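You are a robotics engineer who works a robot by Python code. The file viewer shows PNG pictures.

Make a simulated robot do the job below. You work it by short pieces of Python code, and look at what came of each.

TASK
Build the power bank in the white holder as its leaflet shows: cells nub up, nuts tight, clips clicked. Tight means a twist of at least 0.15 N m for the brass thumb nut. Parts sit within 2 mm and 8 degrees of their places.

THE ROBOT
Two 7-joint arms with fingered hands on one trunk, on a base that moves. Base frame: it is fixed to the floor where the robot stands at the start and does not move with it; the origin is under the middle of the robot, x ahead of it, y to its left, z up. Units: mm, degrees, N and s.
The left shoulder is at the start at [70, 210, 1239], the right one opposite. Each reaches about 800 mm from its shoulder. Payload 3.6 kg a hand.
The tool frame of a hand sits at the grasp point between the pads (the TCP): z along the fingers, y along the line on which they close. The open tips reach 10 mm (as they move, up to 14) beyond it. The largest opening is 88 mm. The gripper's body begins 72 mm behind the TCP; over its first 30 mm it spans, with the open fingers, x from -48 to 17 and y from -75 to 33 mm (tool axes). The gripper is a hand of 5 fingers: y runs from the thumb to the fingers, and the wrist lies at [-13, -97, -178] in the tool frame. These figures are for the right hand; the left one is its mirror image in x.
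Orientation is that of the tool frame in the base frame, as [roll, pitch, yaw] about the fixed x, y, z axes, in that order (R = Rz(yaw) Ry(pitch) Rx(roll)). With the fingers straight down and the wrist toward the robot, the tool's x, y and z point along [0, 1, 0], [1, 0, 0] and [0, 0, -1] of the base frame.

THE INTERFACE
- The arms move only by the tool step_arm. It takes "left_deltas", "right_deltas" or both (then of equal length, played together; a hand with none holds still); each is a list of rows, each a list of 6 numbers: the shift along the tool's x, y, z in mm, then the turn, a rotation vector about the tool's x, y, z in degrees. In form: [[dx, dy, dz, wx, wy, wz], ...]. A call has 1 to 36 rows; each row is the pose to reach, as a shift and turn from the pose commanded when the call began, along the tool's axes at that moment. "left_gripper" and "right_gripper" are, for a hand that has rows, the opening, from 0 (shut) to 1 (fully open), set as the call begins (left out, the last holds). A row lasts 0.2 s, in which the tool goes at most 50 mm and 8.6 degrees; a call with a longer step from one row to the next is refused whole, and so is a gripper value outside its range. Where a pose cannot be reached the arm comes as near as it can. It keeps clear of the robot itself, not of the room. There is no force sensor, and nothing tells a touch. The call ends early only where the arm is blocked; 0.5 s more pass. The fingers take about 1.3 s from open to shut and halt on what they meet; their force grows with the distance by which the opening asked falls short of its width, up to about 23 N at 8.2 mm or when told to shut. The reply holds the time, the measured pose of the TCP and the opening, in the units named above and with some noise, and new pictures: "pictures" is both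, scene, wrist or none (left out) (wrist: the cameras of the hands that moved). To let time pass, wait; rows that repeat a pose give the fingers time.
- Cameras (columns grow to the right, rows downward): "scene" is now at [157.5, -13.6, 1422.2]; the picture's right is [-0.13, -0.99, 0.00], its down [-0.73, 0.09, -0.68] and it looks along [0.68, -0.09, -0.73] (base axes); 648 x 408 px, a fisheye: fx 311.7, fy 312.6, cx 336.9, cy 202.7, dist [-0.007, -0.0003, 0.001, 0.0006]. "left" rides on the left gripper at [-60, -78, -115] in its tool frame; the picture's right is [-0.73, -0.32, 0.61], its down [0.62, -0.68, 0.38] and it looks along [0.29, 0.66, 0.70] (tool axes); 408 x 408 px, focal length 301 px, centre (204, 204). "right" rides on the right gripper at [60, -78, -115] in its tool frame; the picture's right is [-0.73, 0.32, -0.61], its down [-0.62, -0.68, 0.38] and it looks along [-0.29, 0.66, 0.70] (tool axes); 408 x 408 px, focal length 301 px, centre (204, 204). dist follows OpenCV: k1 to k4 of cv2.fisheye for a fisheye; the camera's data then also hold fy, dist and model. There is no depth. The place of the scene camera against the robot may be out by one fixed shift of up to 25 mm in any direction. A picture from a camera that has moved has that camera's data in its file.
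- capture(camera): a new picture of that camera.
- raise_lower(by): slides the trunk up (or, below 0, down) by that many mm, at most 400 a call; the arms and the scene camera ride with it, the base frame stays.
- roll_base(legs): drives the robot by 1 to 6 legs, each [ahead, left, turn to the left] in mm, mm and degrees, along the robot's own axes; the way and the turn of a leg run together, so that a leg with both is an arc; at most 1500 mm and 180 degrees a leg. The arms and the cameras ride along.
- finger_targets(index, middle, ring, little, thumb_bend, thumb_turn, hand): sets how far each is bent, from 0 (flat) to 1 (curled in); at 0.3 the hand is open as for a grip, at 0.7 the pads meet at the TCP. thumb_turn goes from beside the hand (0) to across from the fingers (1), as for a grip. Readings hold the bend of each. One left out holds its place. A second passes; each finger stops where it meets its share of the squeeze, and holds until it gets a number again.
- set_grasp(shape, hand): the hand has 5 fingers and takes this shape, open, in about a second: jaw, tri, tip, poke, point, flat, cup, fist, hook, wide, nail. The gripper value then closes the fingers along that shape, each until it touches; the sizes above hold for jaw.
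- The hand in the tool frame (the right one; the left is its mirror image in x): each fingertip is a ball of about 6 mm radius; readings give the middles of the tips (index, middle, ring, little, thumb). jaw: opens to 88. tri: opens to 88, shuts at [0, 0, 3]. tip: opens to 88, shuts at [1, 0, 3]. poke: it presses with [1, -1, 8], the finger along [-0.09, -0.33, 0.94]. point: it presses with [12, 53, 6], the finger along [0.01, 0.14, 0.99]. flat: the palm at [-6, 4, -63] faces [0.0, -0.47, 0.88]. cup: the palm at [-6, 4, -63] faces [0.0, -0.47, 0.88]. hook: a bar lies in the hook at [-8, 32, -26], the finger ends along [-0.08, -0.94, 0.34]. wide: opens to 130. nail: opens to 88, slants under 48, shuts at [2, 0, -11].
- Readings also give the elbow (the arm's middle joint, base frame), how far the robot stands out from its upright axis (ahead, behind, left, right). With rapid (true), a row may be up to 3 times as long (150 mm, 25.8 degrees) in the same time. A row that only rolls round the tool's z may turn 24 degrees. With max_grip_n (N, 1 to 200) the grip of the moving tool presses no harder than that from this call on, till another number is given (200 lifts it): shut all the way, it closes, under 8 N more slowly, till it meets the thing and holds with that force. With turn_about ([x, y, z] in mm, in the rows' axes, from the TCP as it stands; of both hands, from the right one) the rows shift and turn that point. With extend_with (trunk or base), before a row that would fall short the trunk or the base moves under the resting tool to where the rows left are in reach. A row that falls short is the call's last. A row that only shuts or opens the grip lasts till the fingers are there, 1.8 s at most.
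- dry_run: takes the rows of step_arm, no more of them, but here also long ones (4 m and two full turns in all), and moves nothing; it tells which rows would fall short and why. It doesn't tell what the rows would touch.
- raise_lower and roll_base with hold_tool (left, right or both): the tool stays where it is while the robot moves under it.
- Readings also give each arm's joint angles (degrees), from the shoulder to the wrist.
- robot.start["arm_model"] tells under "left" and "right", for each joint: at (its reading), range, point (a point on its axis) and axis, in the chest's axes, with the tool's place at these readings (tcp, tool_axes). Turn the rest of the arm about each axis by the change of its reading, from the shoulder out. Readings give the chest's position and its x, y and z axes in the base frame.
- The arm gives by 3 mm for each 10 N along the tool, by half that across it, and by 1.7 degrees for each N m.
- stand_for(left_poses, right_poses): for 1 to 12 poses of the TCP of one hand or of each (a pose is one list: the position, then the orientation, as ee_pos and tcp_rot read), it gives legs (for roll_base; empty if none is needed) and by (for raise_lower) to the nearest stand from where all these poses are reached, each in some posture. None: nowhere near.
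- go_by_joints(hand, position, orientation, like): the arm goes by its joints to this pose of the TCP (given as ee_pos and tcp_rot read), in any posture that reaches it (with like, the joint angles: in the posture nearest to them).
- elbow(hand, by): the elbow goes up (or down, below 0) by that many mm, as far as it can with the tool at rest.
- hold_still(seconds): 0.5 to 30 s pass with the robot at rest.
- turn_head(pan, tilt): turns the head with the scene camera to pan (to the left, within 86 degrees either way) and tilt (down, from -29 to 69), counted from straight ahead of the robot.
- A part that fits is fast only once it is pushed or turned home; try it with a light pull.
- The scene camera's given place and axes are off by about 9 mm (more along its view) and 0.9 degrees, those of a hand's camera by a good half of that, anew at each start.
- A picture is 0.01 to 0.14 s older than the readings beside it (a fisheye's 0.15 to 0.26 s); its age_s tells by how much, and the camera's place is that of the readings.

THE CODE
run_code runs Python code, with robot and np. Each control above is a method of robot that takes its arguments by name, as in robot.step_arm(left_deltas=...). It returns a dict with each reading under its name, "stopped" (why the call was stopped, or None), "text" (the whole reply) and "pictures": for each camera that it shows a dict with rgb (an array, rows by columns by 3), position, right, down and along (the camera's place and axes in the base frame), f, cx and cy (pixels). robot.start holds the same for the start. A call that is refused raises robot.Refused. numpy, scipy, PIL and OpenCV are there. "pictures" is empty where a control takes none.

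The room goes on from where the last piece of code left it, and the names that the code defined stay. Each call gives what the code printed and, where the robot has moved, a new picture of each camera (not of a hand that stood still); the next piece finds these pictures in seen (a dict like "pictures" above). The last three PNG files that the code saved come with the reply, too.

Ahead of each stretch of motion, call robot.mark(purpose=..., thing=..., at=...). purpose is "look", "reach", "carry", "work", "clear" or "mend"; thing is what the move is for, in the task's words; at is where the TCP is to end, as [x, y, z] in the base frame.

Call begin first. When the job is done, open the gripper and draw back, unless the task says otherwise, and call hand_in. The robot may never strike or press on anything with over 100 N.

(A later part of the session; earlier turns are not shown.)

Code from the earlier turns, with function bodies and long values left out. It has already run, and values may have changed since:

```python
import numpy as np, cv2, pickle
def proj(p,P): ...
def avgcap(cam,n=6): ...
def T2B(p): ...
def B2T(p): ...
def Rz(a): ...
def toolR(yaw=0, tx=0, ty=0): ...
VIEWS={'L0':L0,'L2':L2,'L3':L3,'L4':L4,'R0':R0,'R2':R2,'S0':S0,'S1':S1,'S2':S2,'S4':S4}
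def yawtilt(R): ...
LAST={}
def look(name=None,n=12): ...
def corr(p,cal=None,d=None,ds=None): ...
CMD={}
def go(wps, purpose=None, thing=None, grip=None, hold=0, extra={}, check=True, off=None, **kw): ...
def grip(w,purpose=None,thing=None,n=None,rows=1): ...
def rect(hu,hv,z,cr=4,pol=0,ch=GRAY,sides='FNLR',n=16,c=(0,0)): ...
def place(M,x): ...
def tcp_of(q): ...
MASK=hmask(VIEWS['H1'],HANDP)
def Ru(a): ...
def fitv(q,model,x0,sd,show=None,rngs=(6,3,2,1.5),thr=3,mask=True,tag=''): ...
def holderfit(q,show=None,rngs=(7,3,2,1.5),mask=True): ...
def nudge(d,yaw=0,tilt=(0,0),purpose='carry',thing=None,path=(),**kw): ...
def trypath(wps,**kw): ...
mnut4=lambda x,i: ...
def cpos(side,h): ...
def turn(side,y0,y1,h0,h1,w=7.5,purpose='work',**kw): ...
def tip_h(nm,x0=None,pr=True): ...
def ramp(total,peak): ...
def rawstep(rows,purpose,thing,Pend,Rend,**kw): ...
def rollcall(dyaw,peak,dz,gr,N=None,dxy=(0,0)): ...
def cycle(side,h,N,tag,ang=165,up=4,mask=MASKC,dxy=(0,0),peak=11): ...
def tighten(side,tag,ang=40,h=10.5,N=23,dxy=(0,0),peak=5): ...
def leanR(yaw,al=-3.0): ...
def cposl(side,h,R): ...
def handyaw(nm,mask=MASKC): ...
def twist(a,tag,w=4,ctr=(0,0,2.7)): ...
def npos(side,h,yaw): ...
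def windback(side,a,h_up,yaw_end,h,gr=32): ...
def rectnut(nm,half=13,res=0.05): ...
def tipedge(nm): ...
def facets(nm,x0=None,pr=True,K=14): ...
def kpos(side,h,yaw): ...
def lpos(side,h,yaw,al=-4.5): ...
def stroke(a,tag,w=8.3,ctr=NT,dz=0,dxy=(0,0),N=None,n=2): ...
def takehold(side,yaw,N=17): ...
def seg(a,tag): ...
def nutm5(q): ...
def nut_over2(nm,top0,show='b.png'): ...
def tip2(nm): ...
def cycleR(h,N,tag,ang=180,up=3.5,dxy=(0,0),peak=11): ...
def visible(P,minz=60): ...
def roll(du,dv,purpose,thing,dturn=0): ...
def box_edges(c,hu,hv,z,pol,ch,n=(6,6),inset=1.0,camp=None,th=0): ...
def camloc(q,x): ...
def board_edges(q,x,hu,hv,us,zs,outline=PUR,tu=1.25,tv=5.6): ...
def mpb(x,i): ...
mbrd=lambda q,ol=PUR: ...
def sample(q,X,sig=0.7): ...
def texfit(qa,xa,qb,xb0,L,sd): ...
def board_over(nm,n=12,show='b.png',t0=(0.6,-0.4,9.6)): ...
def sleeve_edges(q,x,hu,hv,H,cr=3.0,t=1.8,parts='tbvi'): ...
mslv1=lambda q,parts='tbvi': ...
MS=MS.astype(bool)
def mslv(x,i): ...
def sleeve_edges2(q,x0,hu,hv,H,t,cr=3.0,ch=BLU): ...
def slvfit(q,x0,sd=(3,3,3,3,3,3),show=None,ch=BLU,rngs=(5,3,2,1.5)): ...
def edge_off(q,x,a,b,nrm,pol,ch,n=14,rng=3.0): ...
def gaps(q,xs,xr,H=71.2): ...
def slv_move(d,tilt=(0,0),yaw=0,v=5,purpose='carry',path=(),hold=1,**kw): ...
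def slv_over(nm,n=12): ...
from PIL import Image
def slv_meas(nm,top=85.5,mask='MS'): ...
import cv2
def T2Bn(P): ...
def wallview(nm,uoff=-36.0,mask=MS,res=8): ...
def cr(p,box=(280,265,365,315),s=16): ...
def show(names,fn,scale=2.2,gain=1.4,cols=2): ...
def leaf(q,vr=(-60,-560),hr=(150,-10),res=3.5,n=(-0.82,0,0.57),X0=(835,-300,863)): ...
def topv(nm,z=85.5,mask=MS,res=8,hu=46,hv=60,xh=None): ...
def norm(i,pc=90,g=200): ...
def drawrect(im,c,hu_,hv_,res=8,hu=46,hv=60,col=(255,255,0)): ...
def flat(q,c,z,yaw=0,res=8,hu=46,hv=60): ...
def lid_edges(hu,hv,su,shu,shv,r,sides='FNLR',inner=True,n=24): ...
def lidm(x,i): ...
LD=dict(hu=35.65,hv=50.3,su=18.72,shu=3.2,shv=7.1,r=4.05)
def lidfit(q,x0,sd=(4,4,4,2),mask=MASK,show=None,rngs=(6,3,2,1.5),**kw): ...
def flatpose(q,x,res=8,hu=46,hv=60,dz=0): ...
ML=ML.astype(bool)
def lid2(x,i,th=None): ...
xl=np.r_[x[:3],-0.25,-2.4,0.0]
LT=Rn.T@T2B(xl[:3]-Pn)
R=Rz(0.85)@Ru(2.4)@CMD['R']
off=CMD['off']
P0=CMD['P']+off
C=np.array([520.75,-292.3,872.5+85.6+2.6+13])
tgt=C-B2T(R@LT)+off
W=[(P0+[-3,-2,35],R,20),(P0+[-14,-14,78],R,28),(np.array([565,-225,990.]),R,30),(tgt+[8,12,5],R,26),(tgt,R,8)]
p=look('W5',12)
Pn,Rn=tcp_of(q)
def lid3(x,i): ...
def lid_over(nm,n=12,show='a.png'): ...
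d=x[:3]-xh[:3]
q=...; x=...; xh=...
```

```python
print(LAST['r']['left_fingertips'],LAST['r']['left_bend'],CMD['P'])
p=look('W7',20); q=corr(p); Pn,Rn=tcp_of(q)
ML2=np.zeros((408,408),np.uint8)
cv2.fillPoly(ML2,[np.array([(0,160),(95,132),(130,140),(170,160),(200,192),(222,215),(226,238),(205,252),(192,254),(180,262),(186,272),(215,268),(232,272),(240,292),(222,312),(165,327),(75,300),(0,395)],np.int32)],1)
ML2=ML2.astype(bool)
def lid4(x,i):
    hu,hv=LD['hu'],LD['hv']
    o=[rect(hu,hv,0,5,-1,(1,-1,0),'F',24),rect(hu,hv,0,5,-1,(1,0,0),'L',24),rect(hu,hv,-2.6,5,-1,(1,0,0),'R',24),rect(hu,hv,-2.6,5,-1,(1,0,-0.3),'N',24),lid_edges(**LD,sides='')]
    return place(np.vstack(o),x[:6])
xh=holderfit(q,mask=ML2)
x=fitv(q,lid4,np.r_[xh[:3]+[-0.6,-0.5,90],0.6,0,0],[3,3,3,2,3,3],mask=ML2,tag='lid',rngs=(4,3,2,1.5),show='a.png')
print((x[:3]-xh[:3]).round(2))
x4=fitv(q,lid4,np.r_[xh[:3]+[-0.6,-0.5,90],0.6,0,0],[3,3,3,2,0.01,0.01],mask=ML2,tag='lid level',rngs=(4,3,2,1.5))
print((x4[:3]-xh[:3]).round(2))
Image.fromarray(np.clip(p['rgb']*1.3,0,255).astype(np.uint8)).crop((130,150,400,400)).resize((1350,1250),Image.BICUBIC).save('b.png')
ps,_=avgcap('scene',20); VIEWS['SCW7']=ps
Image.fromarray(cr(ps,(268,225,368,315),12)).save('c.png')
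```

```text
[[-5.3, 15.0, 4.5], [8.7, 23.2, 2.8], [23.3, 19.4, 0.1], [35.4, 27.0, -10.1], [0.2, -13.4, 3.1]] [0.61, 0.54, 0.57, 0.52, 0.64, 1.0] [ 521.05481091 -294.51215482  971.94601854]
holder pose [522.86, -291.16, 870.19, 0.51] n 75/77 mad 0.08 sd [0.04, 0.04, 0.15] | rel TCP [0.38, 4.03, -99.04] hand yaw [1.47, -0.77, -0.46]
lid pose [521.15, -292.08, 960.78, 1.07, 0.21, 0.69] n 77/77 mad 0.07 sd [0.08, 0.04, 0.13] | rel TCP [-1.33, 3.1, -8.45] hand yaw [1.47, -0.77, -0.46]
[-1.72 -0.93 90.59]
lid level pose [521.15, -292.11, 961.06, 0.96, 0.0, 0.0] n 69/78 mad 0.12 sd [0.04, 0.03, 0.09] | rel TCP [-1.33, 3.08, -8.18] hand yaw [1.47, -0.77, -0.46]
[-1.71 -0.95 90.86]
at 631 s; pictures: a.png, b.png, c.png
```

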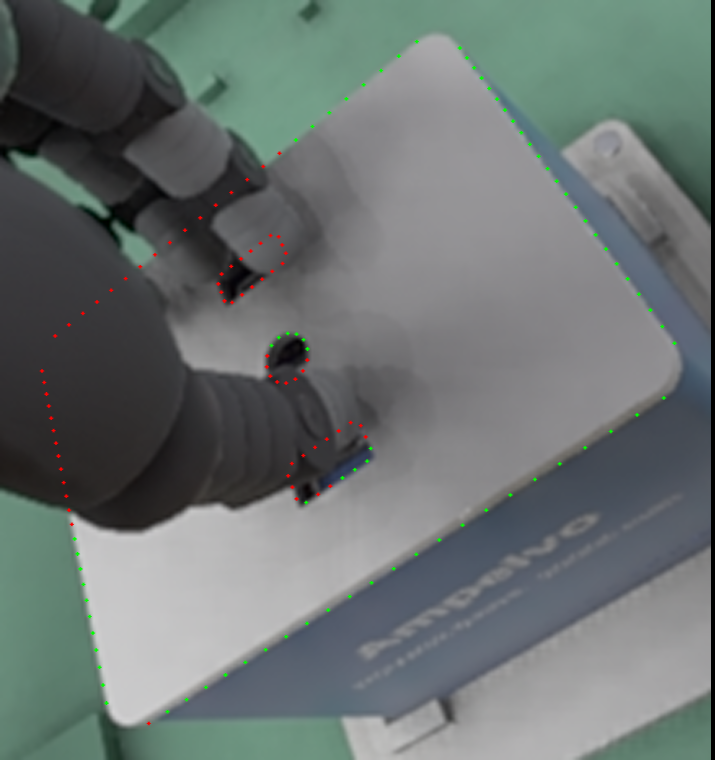

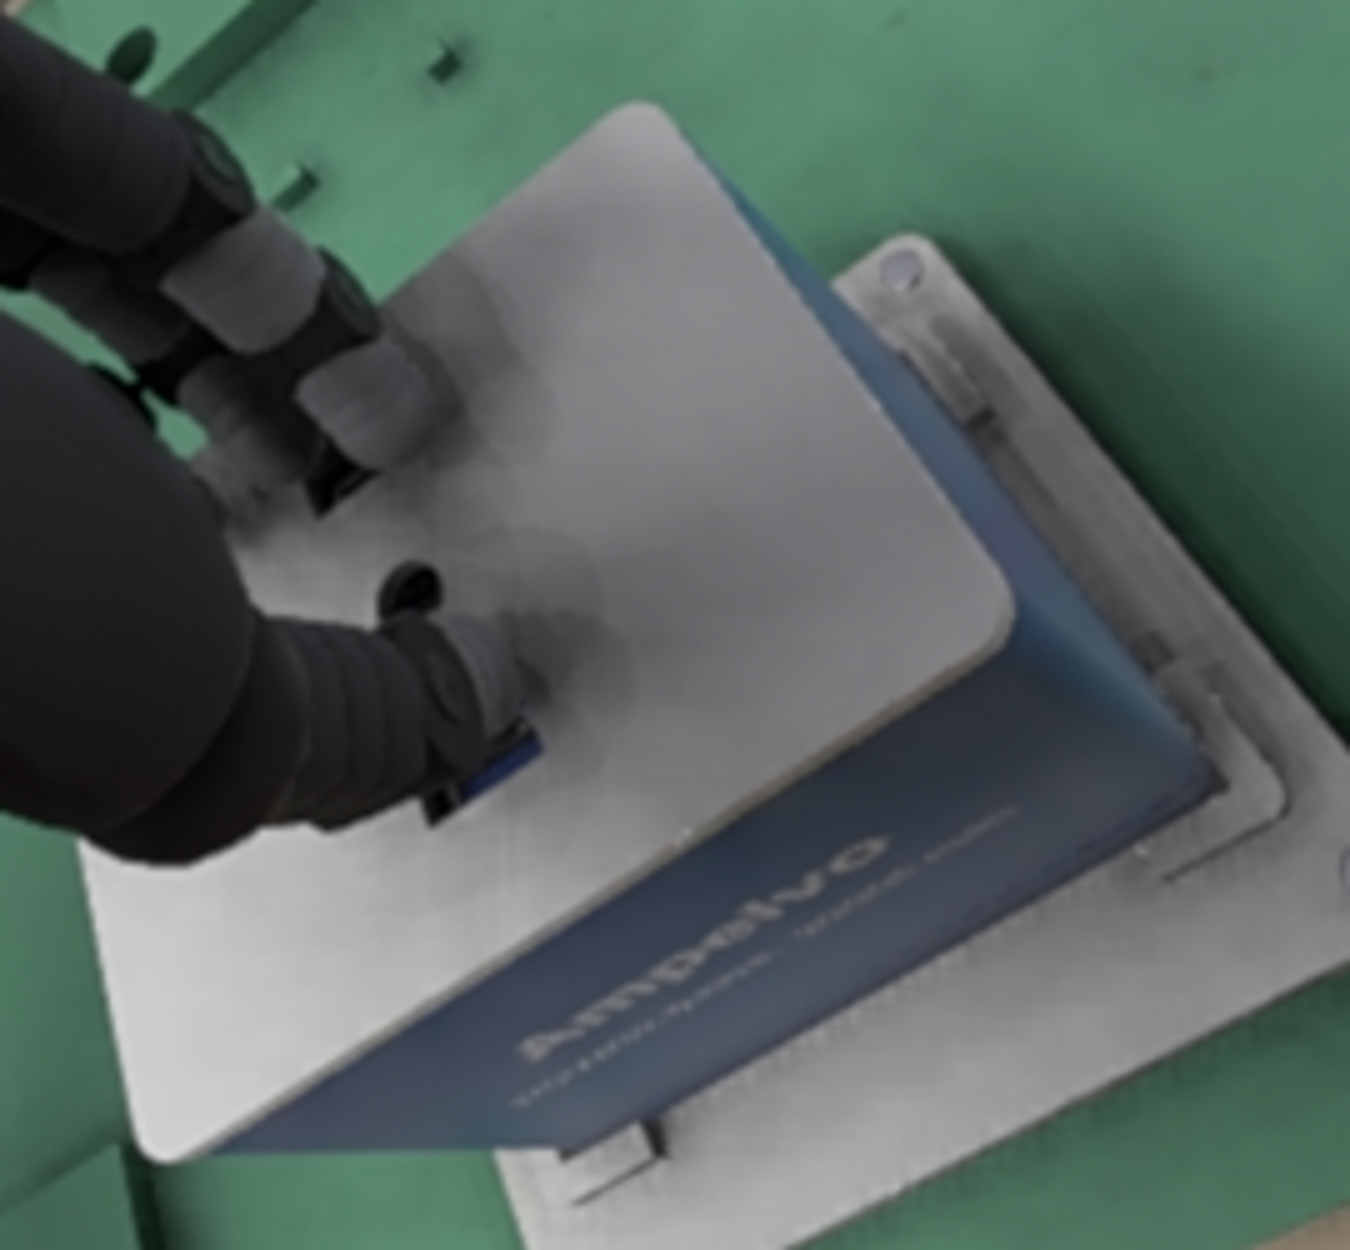

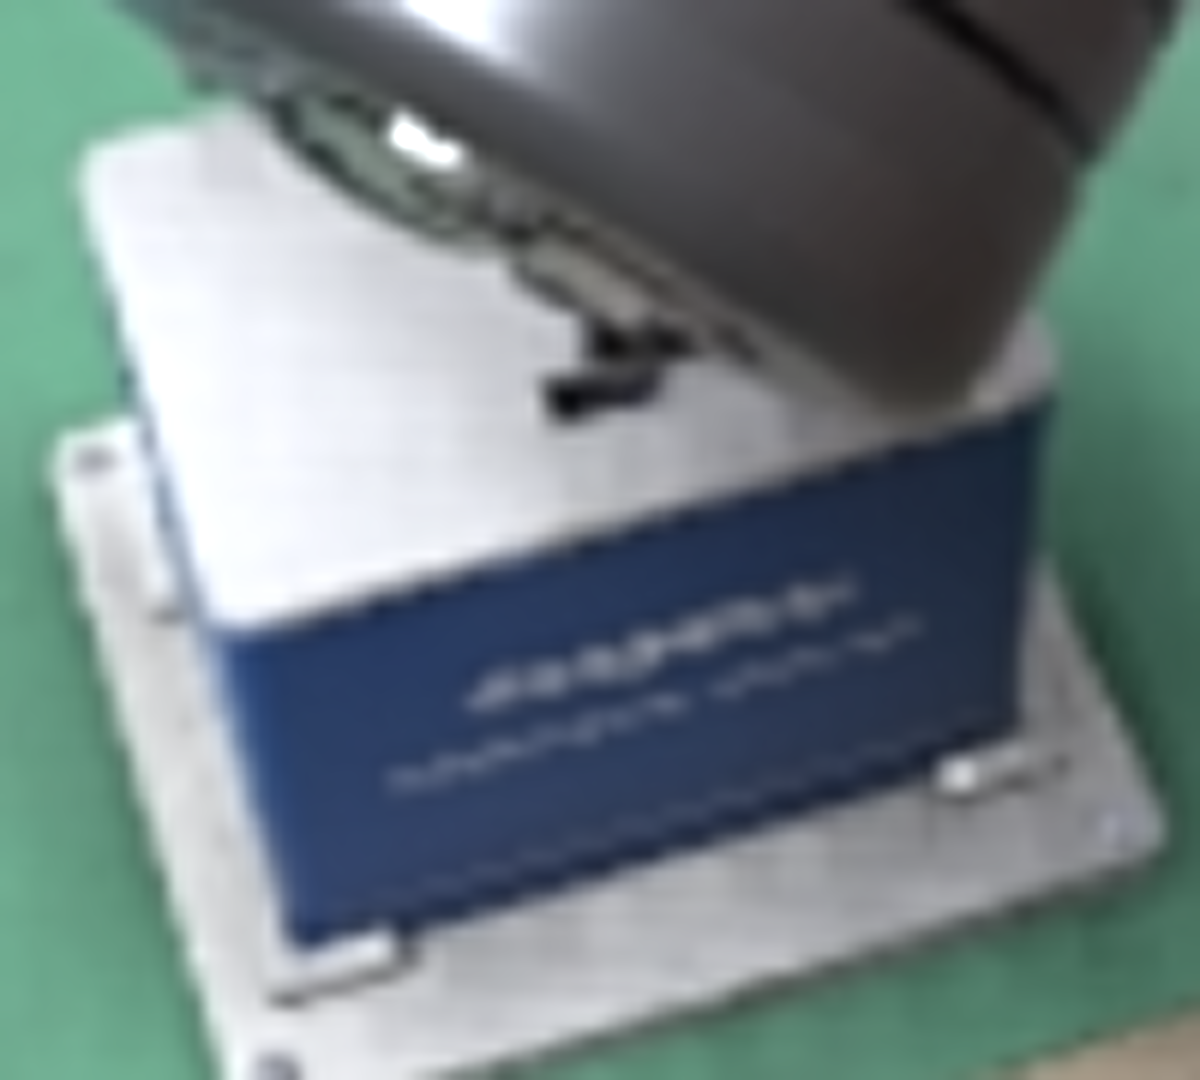

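```python
Image.fromarray(cr(VIEWS['SCW7'],(185,195,300,345),9)).save('a.png')
def zoom(k,box,s=6,g=1.0):
    a=VIEWS[k]['rgb'][box[1]:box[3],box[0]:box[2]].astype(np.float32); a=(a/np.percentile(a,95))**0.6*255*g
    return np.clip(cv2.resize(a,None,fx=s,fy=s,interpolation=cv2.INTER_CUBIC),0,255).astype(np.uint8)
Image.fromarray(zoom('K3',(140,20,330,190),7)).save('b.png')
Image.fromarray(zoom('W4',(150,150,380,400),5)).save('c.png')
```

```text
at 631 s; pictures: a.png, b.png, c.png
```

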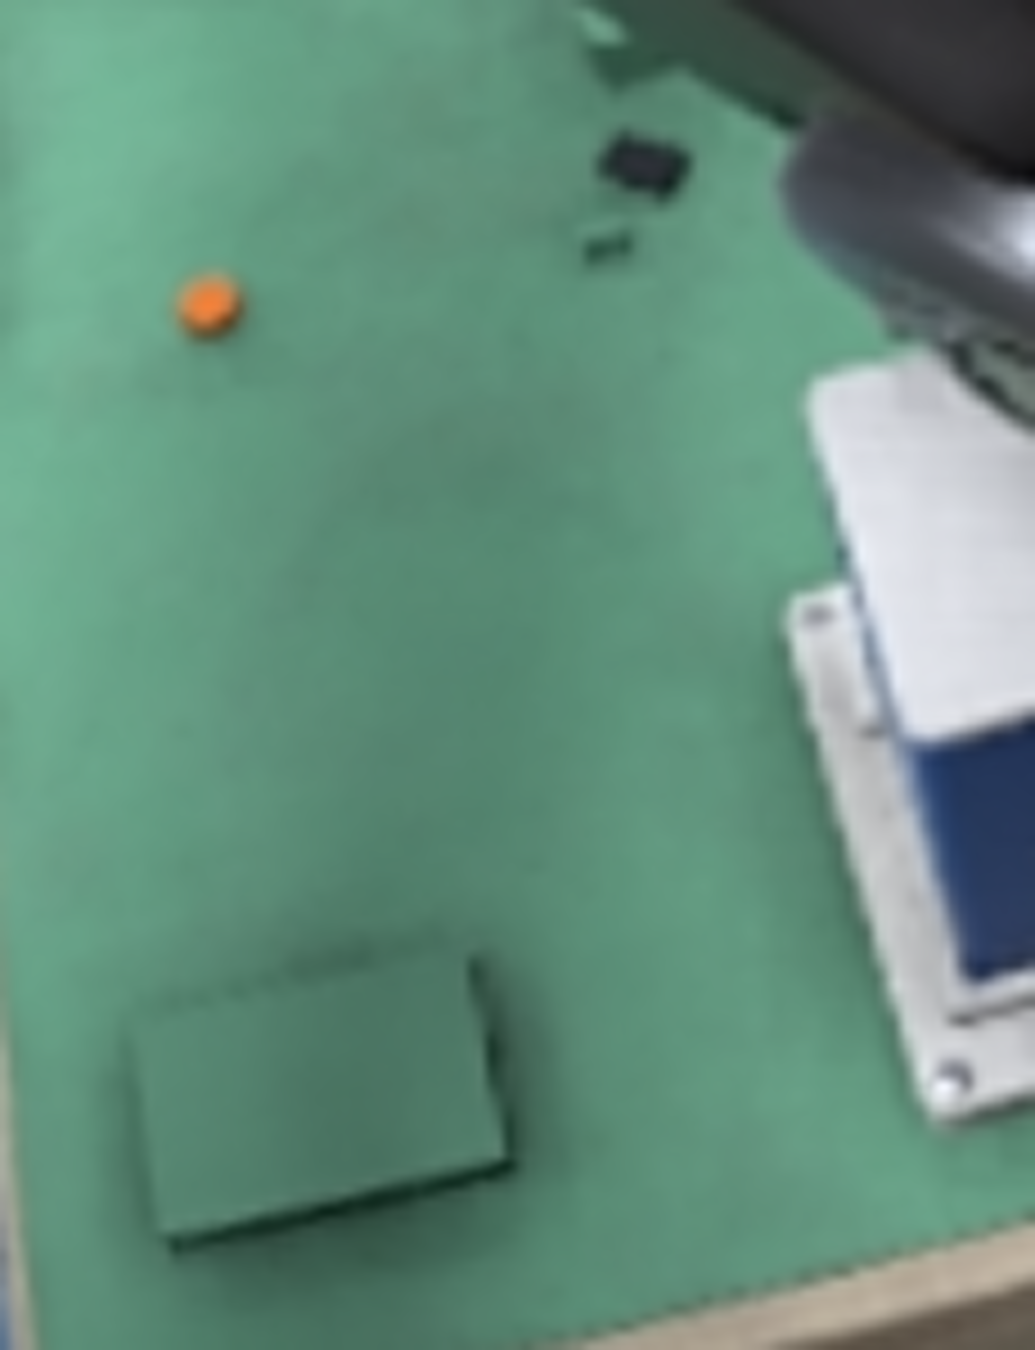

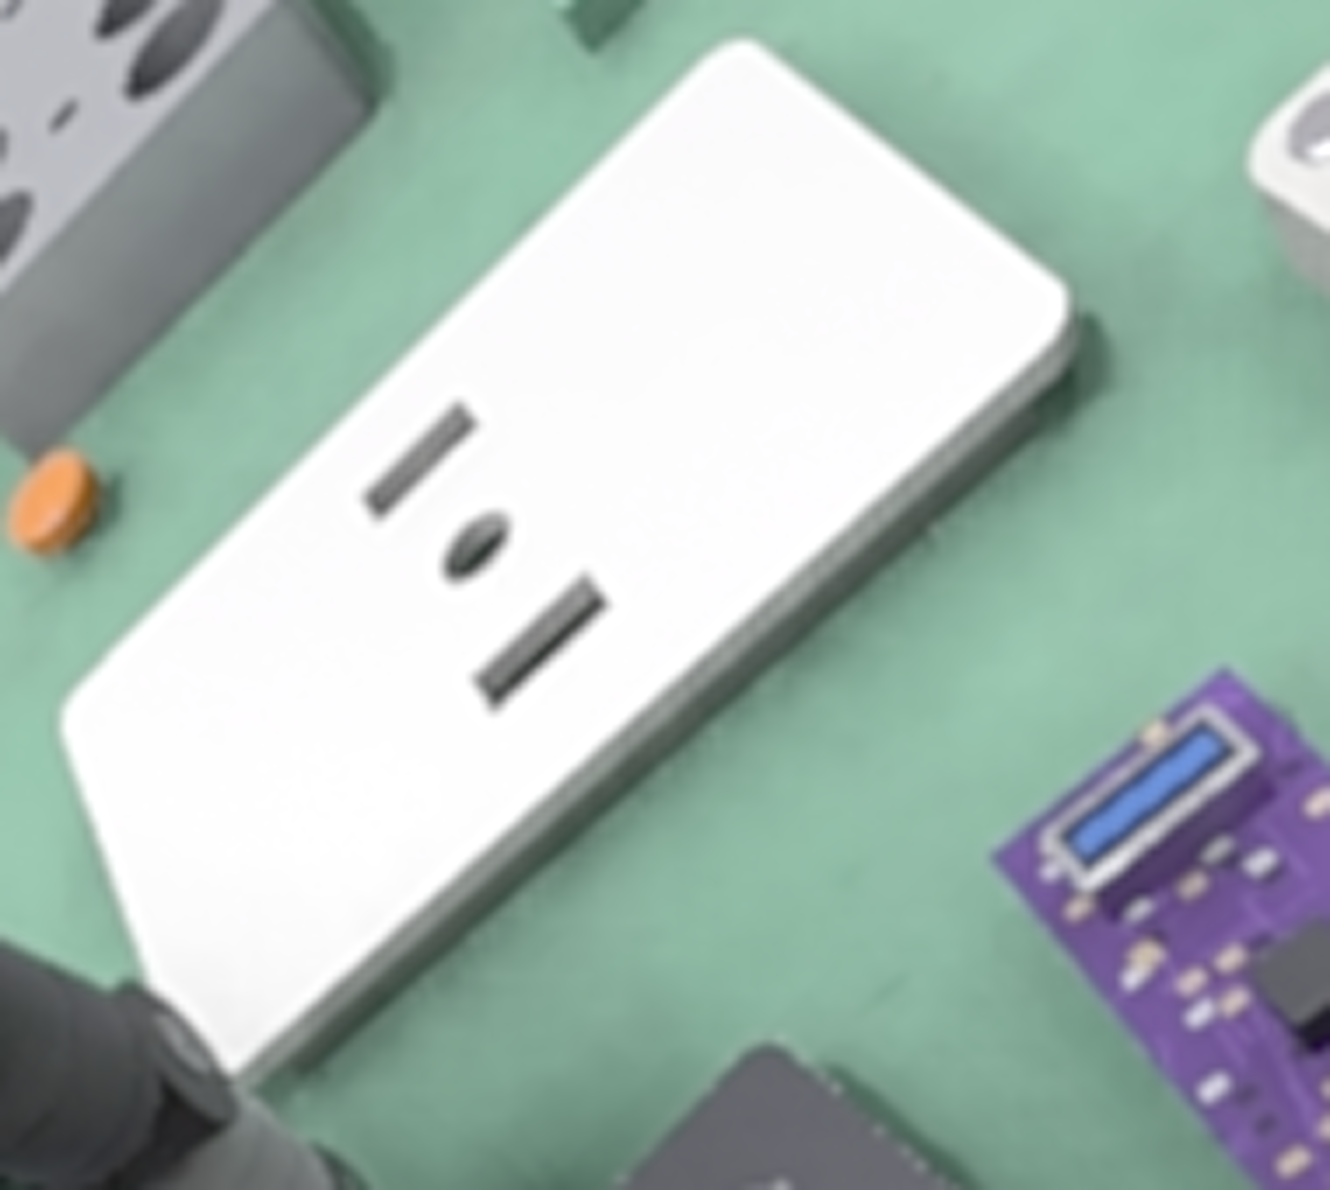

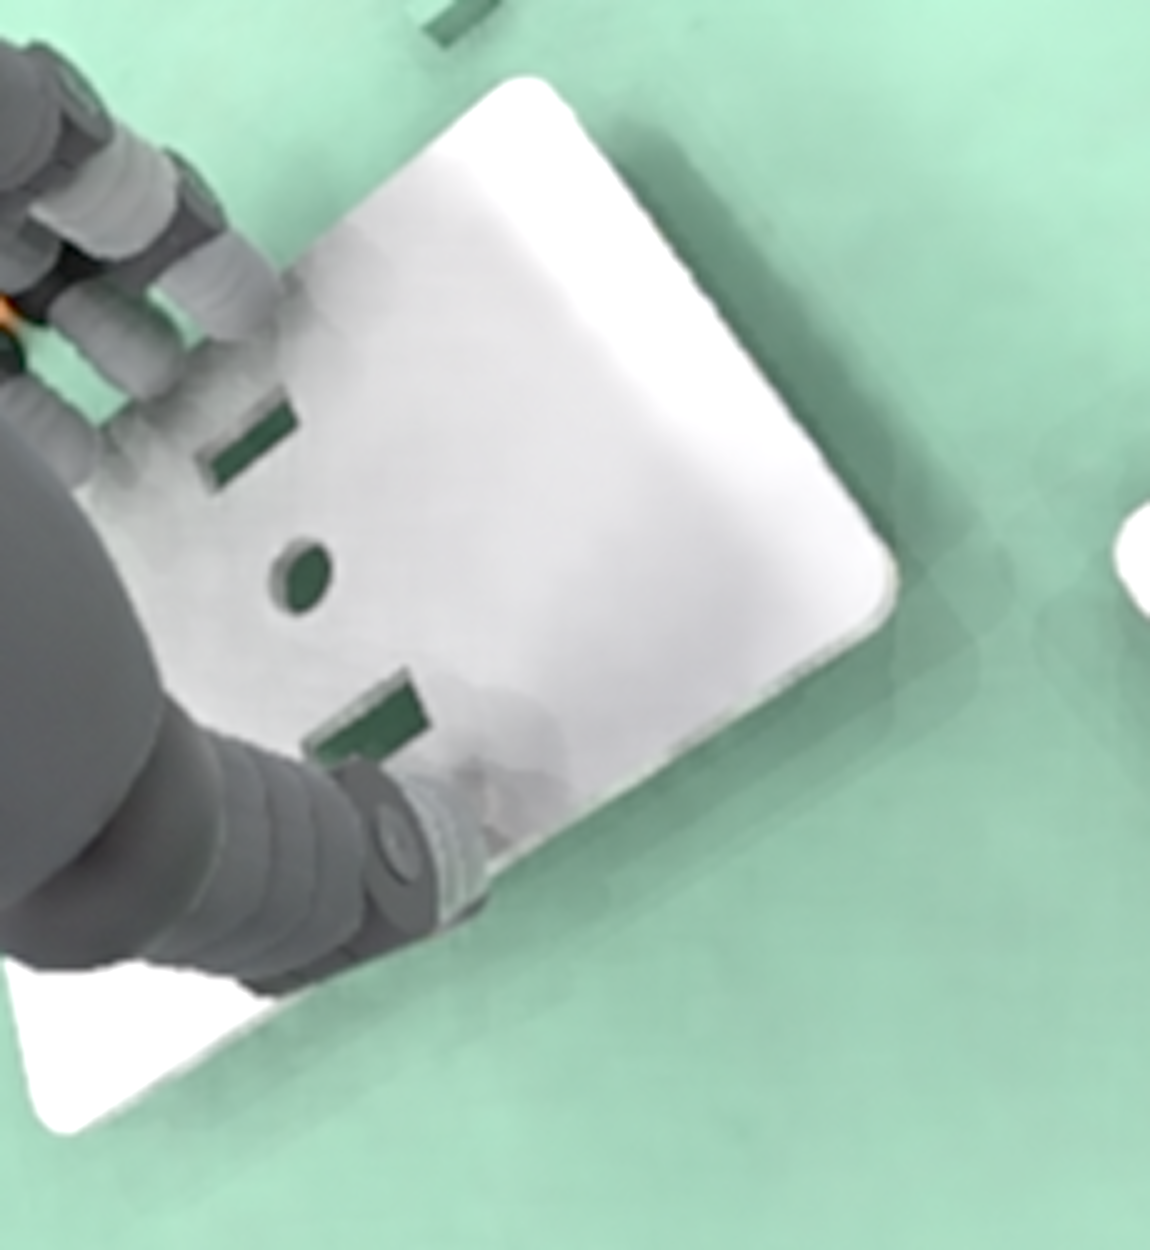

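```python
nudge([0,0,-7.5],purpose='work',thing='white lid',v=2.5,hold=0)
def lid_meas(nm,n=12,mask=None,top=90,show='a.png'):
    p=look(nm,n) if n else VIEWS[nm]; q=corr(p); Pn,Rn=tcp_of(q); mask=ML2 if mask is None else mask
    xh=holderfit(q,mask=mask)
    x=fitv(q,lid4,np.r_[xh[:3]+[-1.2,-0.7,top],0.7,0,0],[3,3,3,2,3,3],mask=mask,tag='lid',rngs=(4,3,2,1.5),show=show)
    print('  tool',(Rn.T@T2B(x[:3]-Pn)).round(2),'lid - holder',(x[:3]-xh[:3]).round(2),'yaw/tilt',x[3:].round(2))
    return x,xh,q
x,xh,q=lid_meas('W8',10,top=89.5)
print(LAST['r']['left_fingertips'],CMD['P'])
Image.fromarray(np.hstack([drawrect(norm(topv(k,mask=ML2,res=8),95,255),(-0.55,-0.4),35.5,50.2,res=8) for k in ['W7','W8']])).save('c.png')
```

```text
t=632.3 TCP [519.8, -295.4, 968.8] yaw/tilt [1.38, -1.15, -0.56]  err [-1.3, -0.9, 4.3] rot [-0.68, -0.35, -0.28] open 0.0 q [135, 8, -125, 127, 83, -70, 137] 
holder pose [521.88, -291.33, 870.45, 0.43] n 82/87 mad 0.07 sd [0.04, 0.03, 0.14] | rel TCP [2.11, 4.07, -98.34] hand yaw [1.38, -1.15, -0.56]
lid pose [520.49, -292.26, 960.2, 0.93, -0.09, 0.2] n 69/71 mad 0.06 sd [0.09, 0.04, 0.15] | rel TCP [0.72, 3.15, -8.59] hand yaw [1.38, -1.15, -0.56]
  tool [3.3  0.72 8.54] lid - holder [-1.39 -0.92 89.75] yaw/tilt [ 0.93 -0.09  0.2 ]
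[[-5.2, 5.0, 3.5], [8.9, 11.8, 2.8], [22.2, 2.5, 0.3], [35.6, 4.5, -9.9], [-0.2, -3.7, 3.2]] [ 521.05481091 -294.51215482  964.44601854]
holder pose [522.86, -291.16, 870.19, 0.51] n 75/77 mad 0.08 sd [0.04, 0.04, 0.15] | rel TCP [0.38, 4.03, -99.04] hand yaw [1.47, -0.77, -0.46]
holder pose [521.88, -291.33, 870.45, 0.43] n 82/87 mad 0.07 sd [0.04, 0.03, 0.14] | rel TCP [2.11, 4.07, -98.34] hand yaw [1.38, -1.15, -0.56]
at 632 s; pictures: scene, left, a.png, c.png
```

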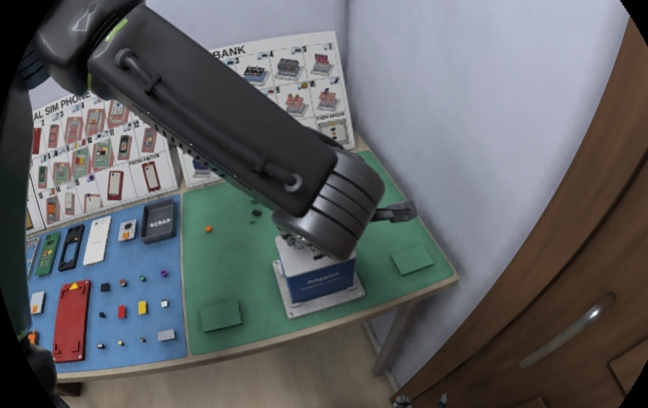

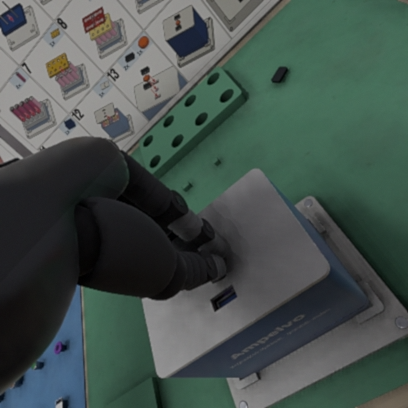

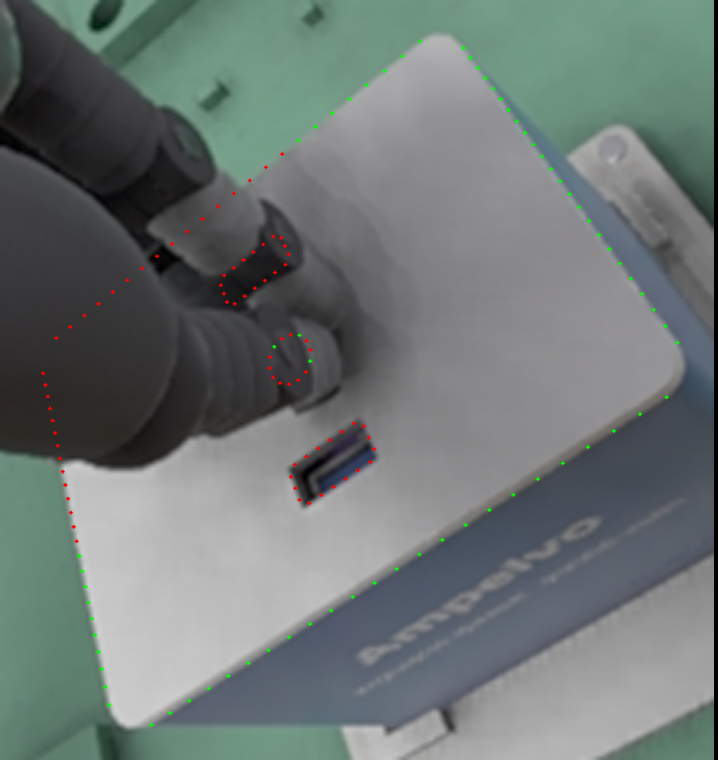

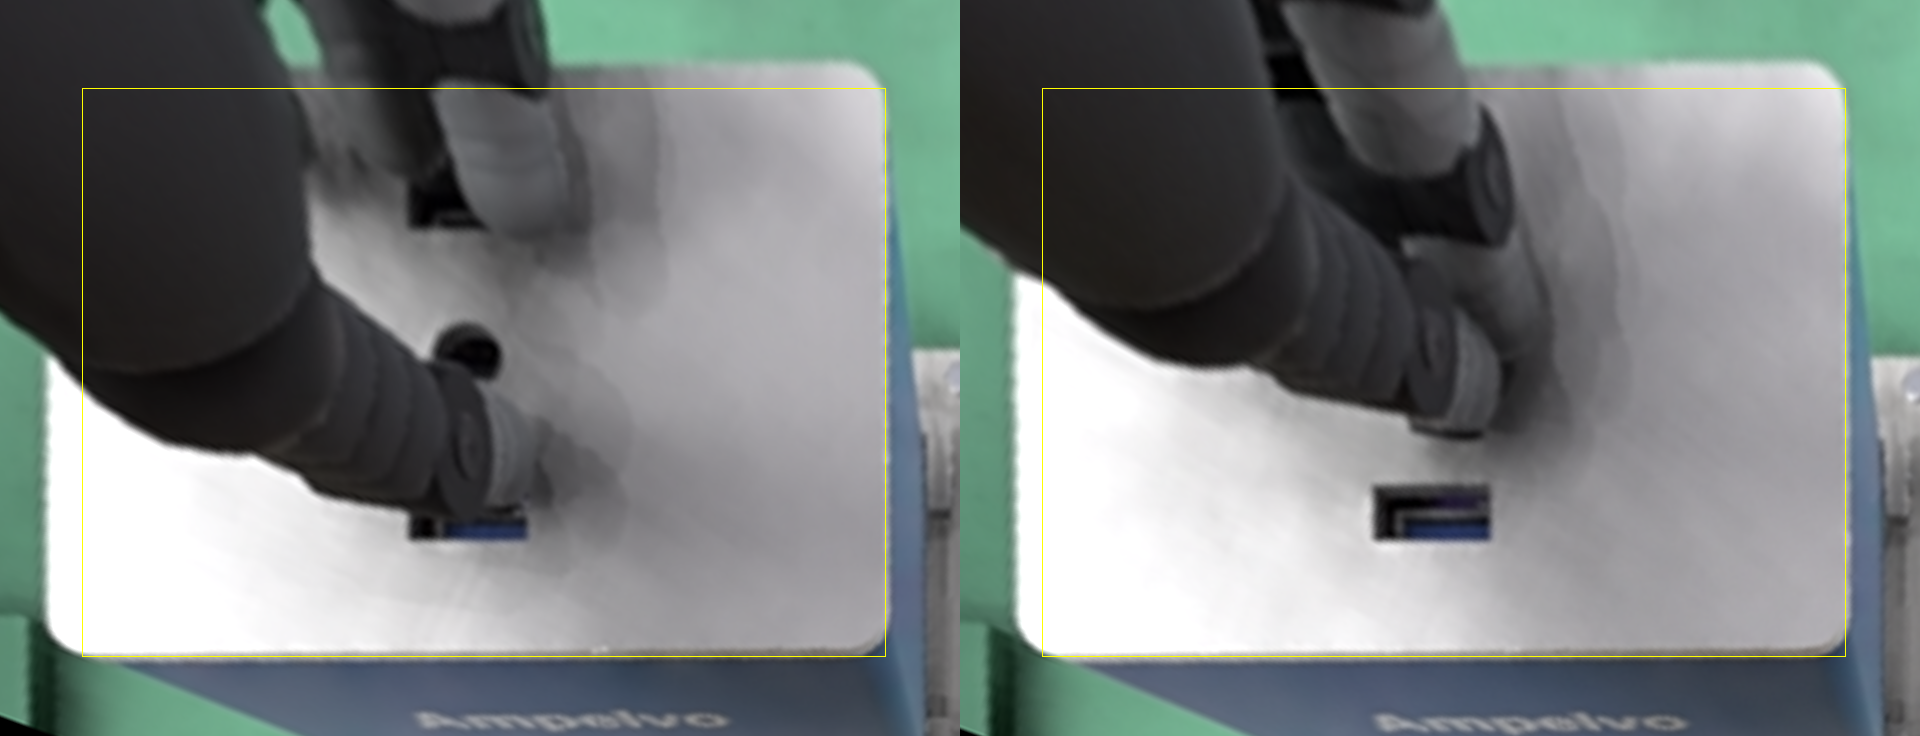

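```python
nudge([0,0,-4.5],purpose='work',thing='white lid',v=2.3,hold=0)
ML3=np.zeros((408,408),np.uint8)
cv2.fillPoly(ML3,[np.array([(0,160),(95,132),(130,140),(165,170),(200,205),(222,235),(233,262),(228,278),(210,286),(165,305),(130,303),(75,296),(0,395)],np.int32)],1)
ML3=ML3.astype(bool)
x,xh,q=lid_meas('W9',10,mask=ML3,top=89.5)
x,xh,q=lid_meas('W8',0,mask=ML3,top=89.5,show=None)
print(LAST['r']['left_fingertips'],CMD['P'])
def wallv2(nm,mask,uoff=-36.0,res=10,z0=100,z1=70):
    q=corr(VIEWS[nm]); xh=holderfit(q,mask=mask)
    vs=np.arange(58,-58,-1/res); zs=np.arange(z0,z1,-1/res); V,Z=np.meshgrid(vs,zs); a=np.radians(0.6)
    P=np.stack([xh[0]+uoff*np.cos(a)-V*np.sin(a),xh[1]+uoff*np.sin(a)+V*np.cos(a),xh[2]+Z],-1)
    px=np.asarray(proj(q,T2Bn(P.reshape(-1,3)))).reshape(P.shape[:2]+(-1,))
    return cv2.remap(q['rgb'].astype(np.float32),px[...,0].astype(np.float32),px[...,1].astype(np.float32),cv2.INTER_CUBIC)
Image.fromarray(np.vstack([norm(wallv2(k,m),90,255) for k,m in [('W0',MS),('W7',ML2),('W8',ML3),('W9',ML3)]])).save('c.png')
```

```text
t=633.3 TCP [519.5, -295.4, 969.3] yaw/tilt [1.2, -1.08, -0.62]  err [-1.6, -0.9, 9.4] rot [-0.62, -0.4, -0.45] open 0.0 q [135, 8, -125, 127, 83, -70, 137] 
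holder pose [522.48, -291.1, 871.6, 0.37] n 81/85 mad 0.09 sd [0.04, 0.04, 0.14] | rel TCP [3.02, 4.32, -97.73] hand yaw [1.2, -1.08, -0.62]
lid pose [521.12, -292.14, 961.25, 0.95, 0.04, 0.08] n 90/90 mad 0.05 sd [0.06, 0.04, 0.1] | rel TCP [1.66, 3.27, -8.09] hand yaw [1.2, -1.08, -0.62]
  tool [3.39 1.64 8.04] lid - holder [-1.36 -1.05 89.65] yaw/tilt [0.95 0.04 0.08]
holder pose [521.88, -291.33, 870.45, 0.43] n 82/85 mad 0.06 sd [0.04, 0.03, 0.14] | rel TCP [2.11, 4.07, -98.34] hand yaw [1.38, -1.15, -0.56]
lid pose [520.52, -292.24, 960.14, 0.97, 0.03, 0.15] n 90/90 mad 0.08 sd [0.06, 0.04, 0.1] | rel TCP [0.75, 3.16, -8.65] hand yaw [1.38, -1.15, -0.56]
  tool [3.32 0.74 8.59] lid - holder [-1.36 -0.91 89.69] yaw/tilt [0.97 0.03 0.15]
[[-6.2, 2.8, 4.2], [9.3, 9.3, 2.6], [23.2, -0.9, 0.2], [36.0, 0.9, -10.0], [-0.6, -2.9, 2.0]] [ 521.05481091 -294.51215482  959.94601854]
holder pose [521.95, -292.11, 870.45, 0.43] n 73/78 mad 0.07 sd [0.04, 0.04, 0.17] | rel TCP [-0.53, 4.37, -108.23] hand yaw [0.03, -1.99, -0.51]
holder pose [522.86, -291.16, 870.19, 0.51] n 75/77 mad 0.08 sd [0.04, 0.04, 0.15] | rel TCP [0.38, 4.03, -99.04] hand yaw [1.47, -0.77, -0.46]
holder pose [521.88, -291.33, 870.45, 0.43] n 82/85 mad 0.06 sd [0.04, 0.03, 0.14] | rel TCP [2.11, 4.07, -98.34] hand yaw [1.38, -1.15, -0.56]
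holder pose [522.48, -291.1, 871.6, 0.37] n 81/85 mad 0.09 sd [0.04, 0.04, 0.14] | rel TCP [3.02, 4.32, -97.73] hand yaw [1.2, -1.08, -0.62]
at 633 s; pictures: scene, a.png, c.png
```

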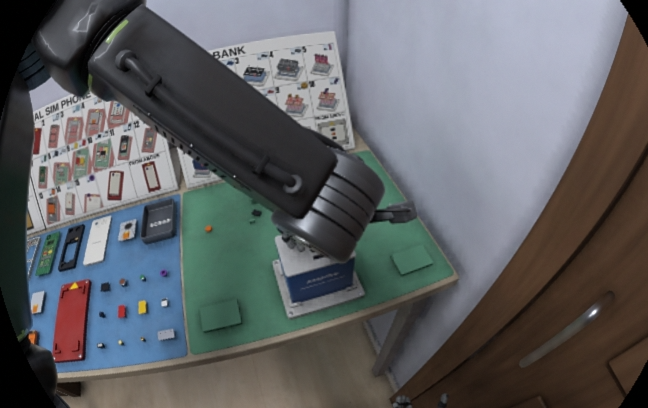

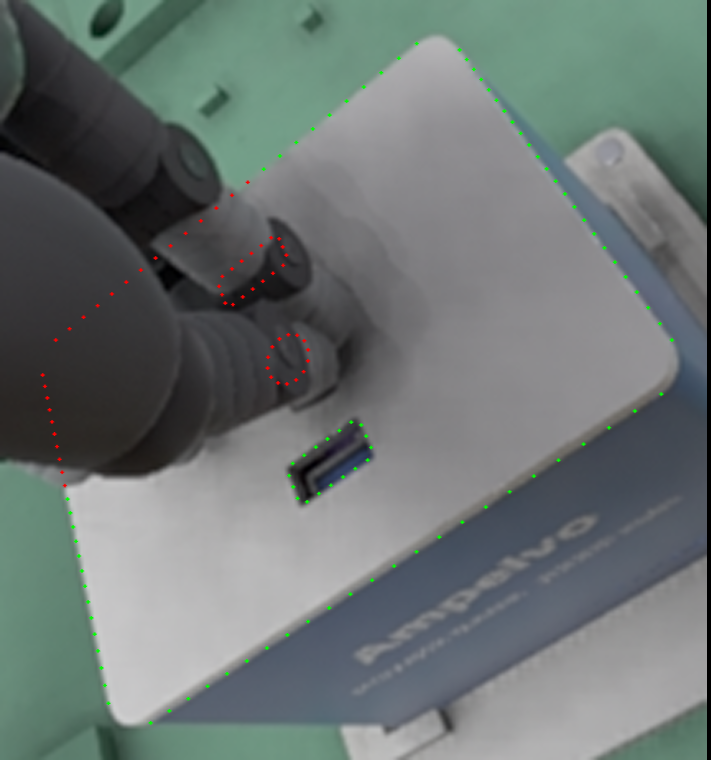

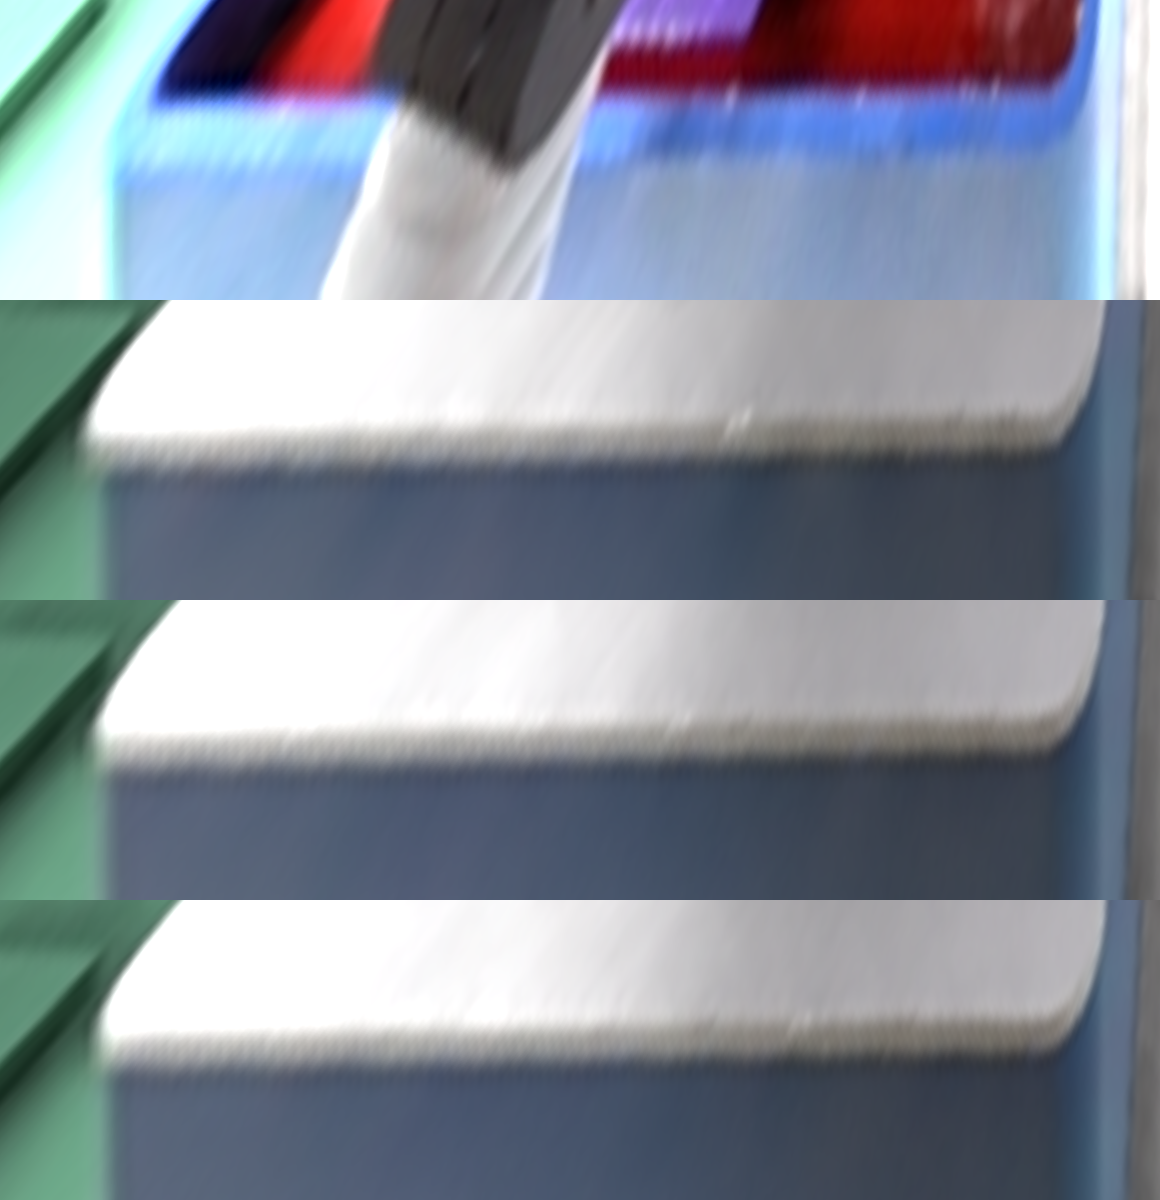

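```python
nudge([0,0,14.5],purpose='work',thing='white lid',v=7.5,hold=0)
P0=CMD['P']+CMD['off']; R=toolR(0.9,0,-1.0)
go([(P0+[-0.1,0.5,0.8],R,0.17),(P0+[-0.2,1.0,-6],R,3.5)],'work','white lid',grip=80,hold=0)
x,xh,q=lid_meas('W10',10,mask=MASK,top=89.7)
print(LAST['r']['left_fingertips'],CMD['P'])
```

```text
t=634.4 TCP [522.4, -294.5, 971.6] yaw/tilt [1.43, -0.82, -0.41]  err [1.3, 0.0, -2.8] rot [-0.36, -0.19, -0.22] open 0.0 q [135, 9, -125, 127, 84, -70, 136] 
t=637.4 TCP [520.9, -293.2, 966.6] yaw/tilt [0.96, -1.22, -0.04]  err [0.1, 0.3, -1.8] rot [-0.22, -0.04, 0.06] open 80.6 q [134, 9, -125, 128, 82, -70, 137] 
holder pose [521.36, -290.75, 870.89, 0.5] n 74/76 mad 0.07 sd [0.04, 0.04, 0.15] | rel TCP [0.44, 2.49, -95.71] hand yaw [0.96, -1.22, -0.04]
lid pose [520.18, -291.62, 960.58, 1.06, -0.02, 0.24] n 91/93 mad 0.09 sd [0.07, 0.04, 0.11] | rel TCP [-0.74, 1.62, -6.03] hand yaw [0.96, -1.22, -0.04]
  tool [ 1.76 -0.72  5.99] lid - holder [-1.18 -0.87 89.69] yaw/tilt [ 1.06 -0.02  0.24]
[[-4.8, 44.9, 3.6], [8.5, 46.7, 2.7], [22.2, 46.5, -0.2], [35.9, 46.0, -15.2], [-0.7, -46.1, 1.8]] [ 520.85481091 -293.51215482  968.44601854]
at 637 s; pictures: scene, left, a.png
```

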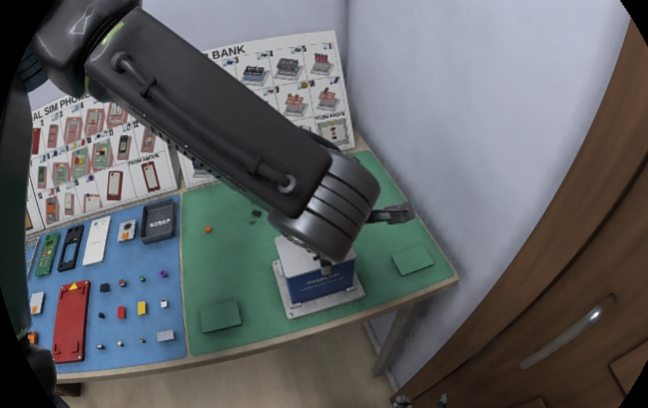

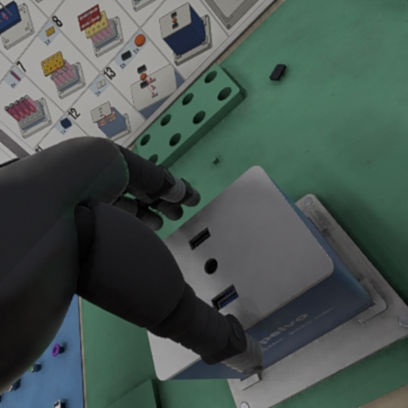

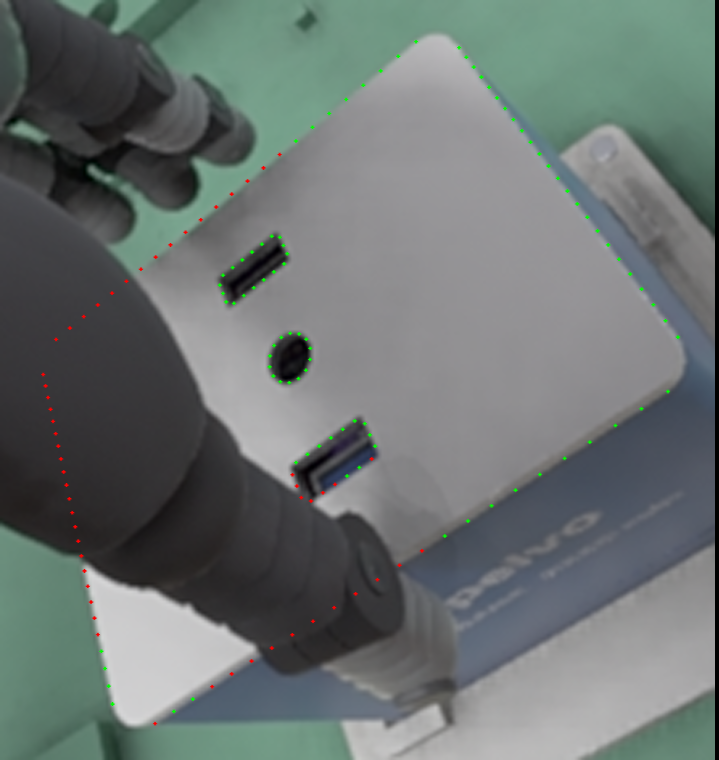

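```python
grip(0,'work','white lid',11)
x,xh,q=lid_meas('W11',6,mask=ML,top=89.7,show=None)
print(LAST['r']['left_fingertips'],CMD['P'])
Pn,_=tcp_of(q); print('give',Pn[2]-xh[2]-(CMD['P'][2]-872.6))
```

```text
t=639.1 TCP [520.9, -293.7, 968.4] yaw/tilt [0.87, -1.11, -0.27]  err [0.0, -0.2, -0.0] rot [-0.11, -0.27, -0.03] open 61.2 q [134, 9, -125, 128, 83, -70, 137] 
   tips [-5.0, 39.6, 4.8] [0.0, -31.5, 3.0] bend [0.39, 0.41, 0.44, 0.44, 0.46, 0.99]
holder pose [522.45, -291.08, 871.42, 0.46] n 79/84 mad 0.08 sd [0.04, 0.03, 0.13] | rel TCP [1.57, 2.61, -96.99] hand yaw [0.87, -1.11, -0.27]
lid pose [521.13, -292.15, 961.23, 1.03, 0.06, 0.26] n 95/95 mad 0.08 sd [0.07, 0.03, 0.11] | rel TCP [0.25, 1.54, -7.19] hand yaw [0.87, -1.11, -0.27]
  tool [1.68 0.24 7.16] lid - holder [-1.32 -1.07 89.8 ] yaw/tilt [1.03 0.06 0.26]
[[-5.0, 39.6, 4.8], [8.6, 38.5, 3.1], [22.6, 35.1, 0.0], [35.9, 37.0, -11.3], [0.0, -31.5, 3.0]] [ 520.85481091 -293.51215482  968.44601854]
give 1.1480891295622087
at 639 s; pictures: scene, left
```

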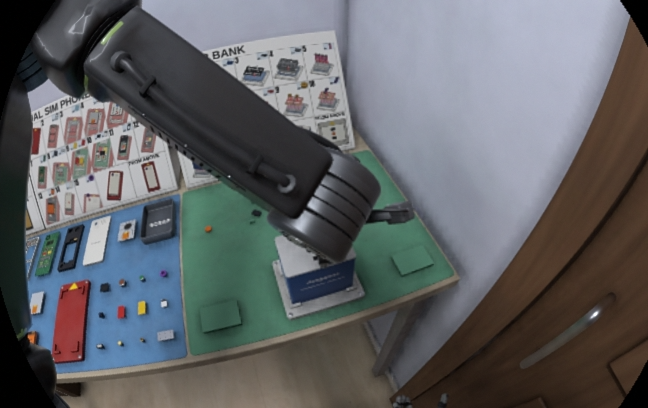

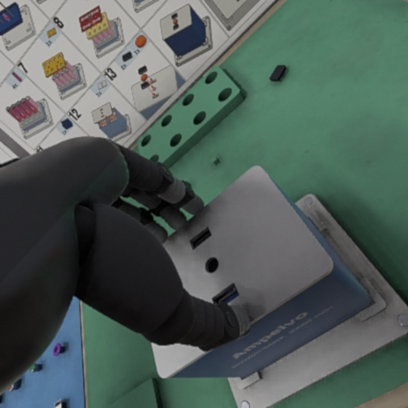

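```python
nudge([0,0,3.3],purpose='work',thing='white lid',v=1.1,hold=0)
x,xh,q=lid_meas('W12',6,mask=ML,top=90,show='a.png')
print(LAST['r']['left_fingertips'],CMD['P'])
Pn,_=tcp_of(q); print('give',Pn[2]-xh[2]-(CMD['P'][2]-872.6))
```

```text
t=640.1 TCP [520.3, -294.4, 968.3] yaw/tilt [0.81, -1.15, -0.35]  err [-0.6, -0.9, -3.4] rot [-0.14, -0.35, -0.09] open 62.4 q [135, 9, -125, 128, 83, -70, 137] 
holder pose [521.9, -292.07, 870.58, 0.42] n 77/83 mad 0.07 sd [0.04, 0.03, 0.14] | rel TCP [1.62, 2.33, -97.72] hand yaw [0.81, -1.15, -0.35]
lid pose [520.5, -293.09, 960.4, 0.99, 0.03, 0.19] n 96/96 mad 0.10 sd [0.07, 0.04, 0.11] | rel TCP [0.22, 1.32, -7.89] hand yaw [0.81, -1.15, -0.35]
  tool [1.47 0.19 7.87] lid - holder [-1.4  -1.02 89.82] yaw/tilt [0.99 0.03 0.19]
[[-4.6, 37.6, 5.4], [8.5, 37.0, 2.5], [22.6, 35.1, 0.0], [35.8, 37.1, -11.1], [0.0, -31.5, 3.0]] [ 520.85481091 -293.51215482  971.74601854]
give -1.430054700167375
at 640 s; pictures: scene, a.png
```

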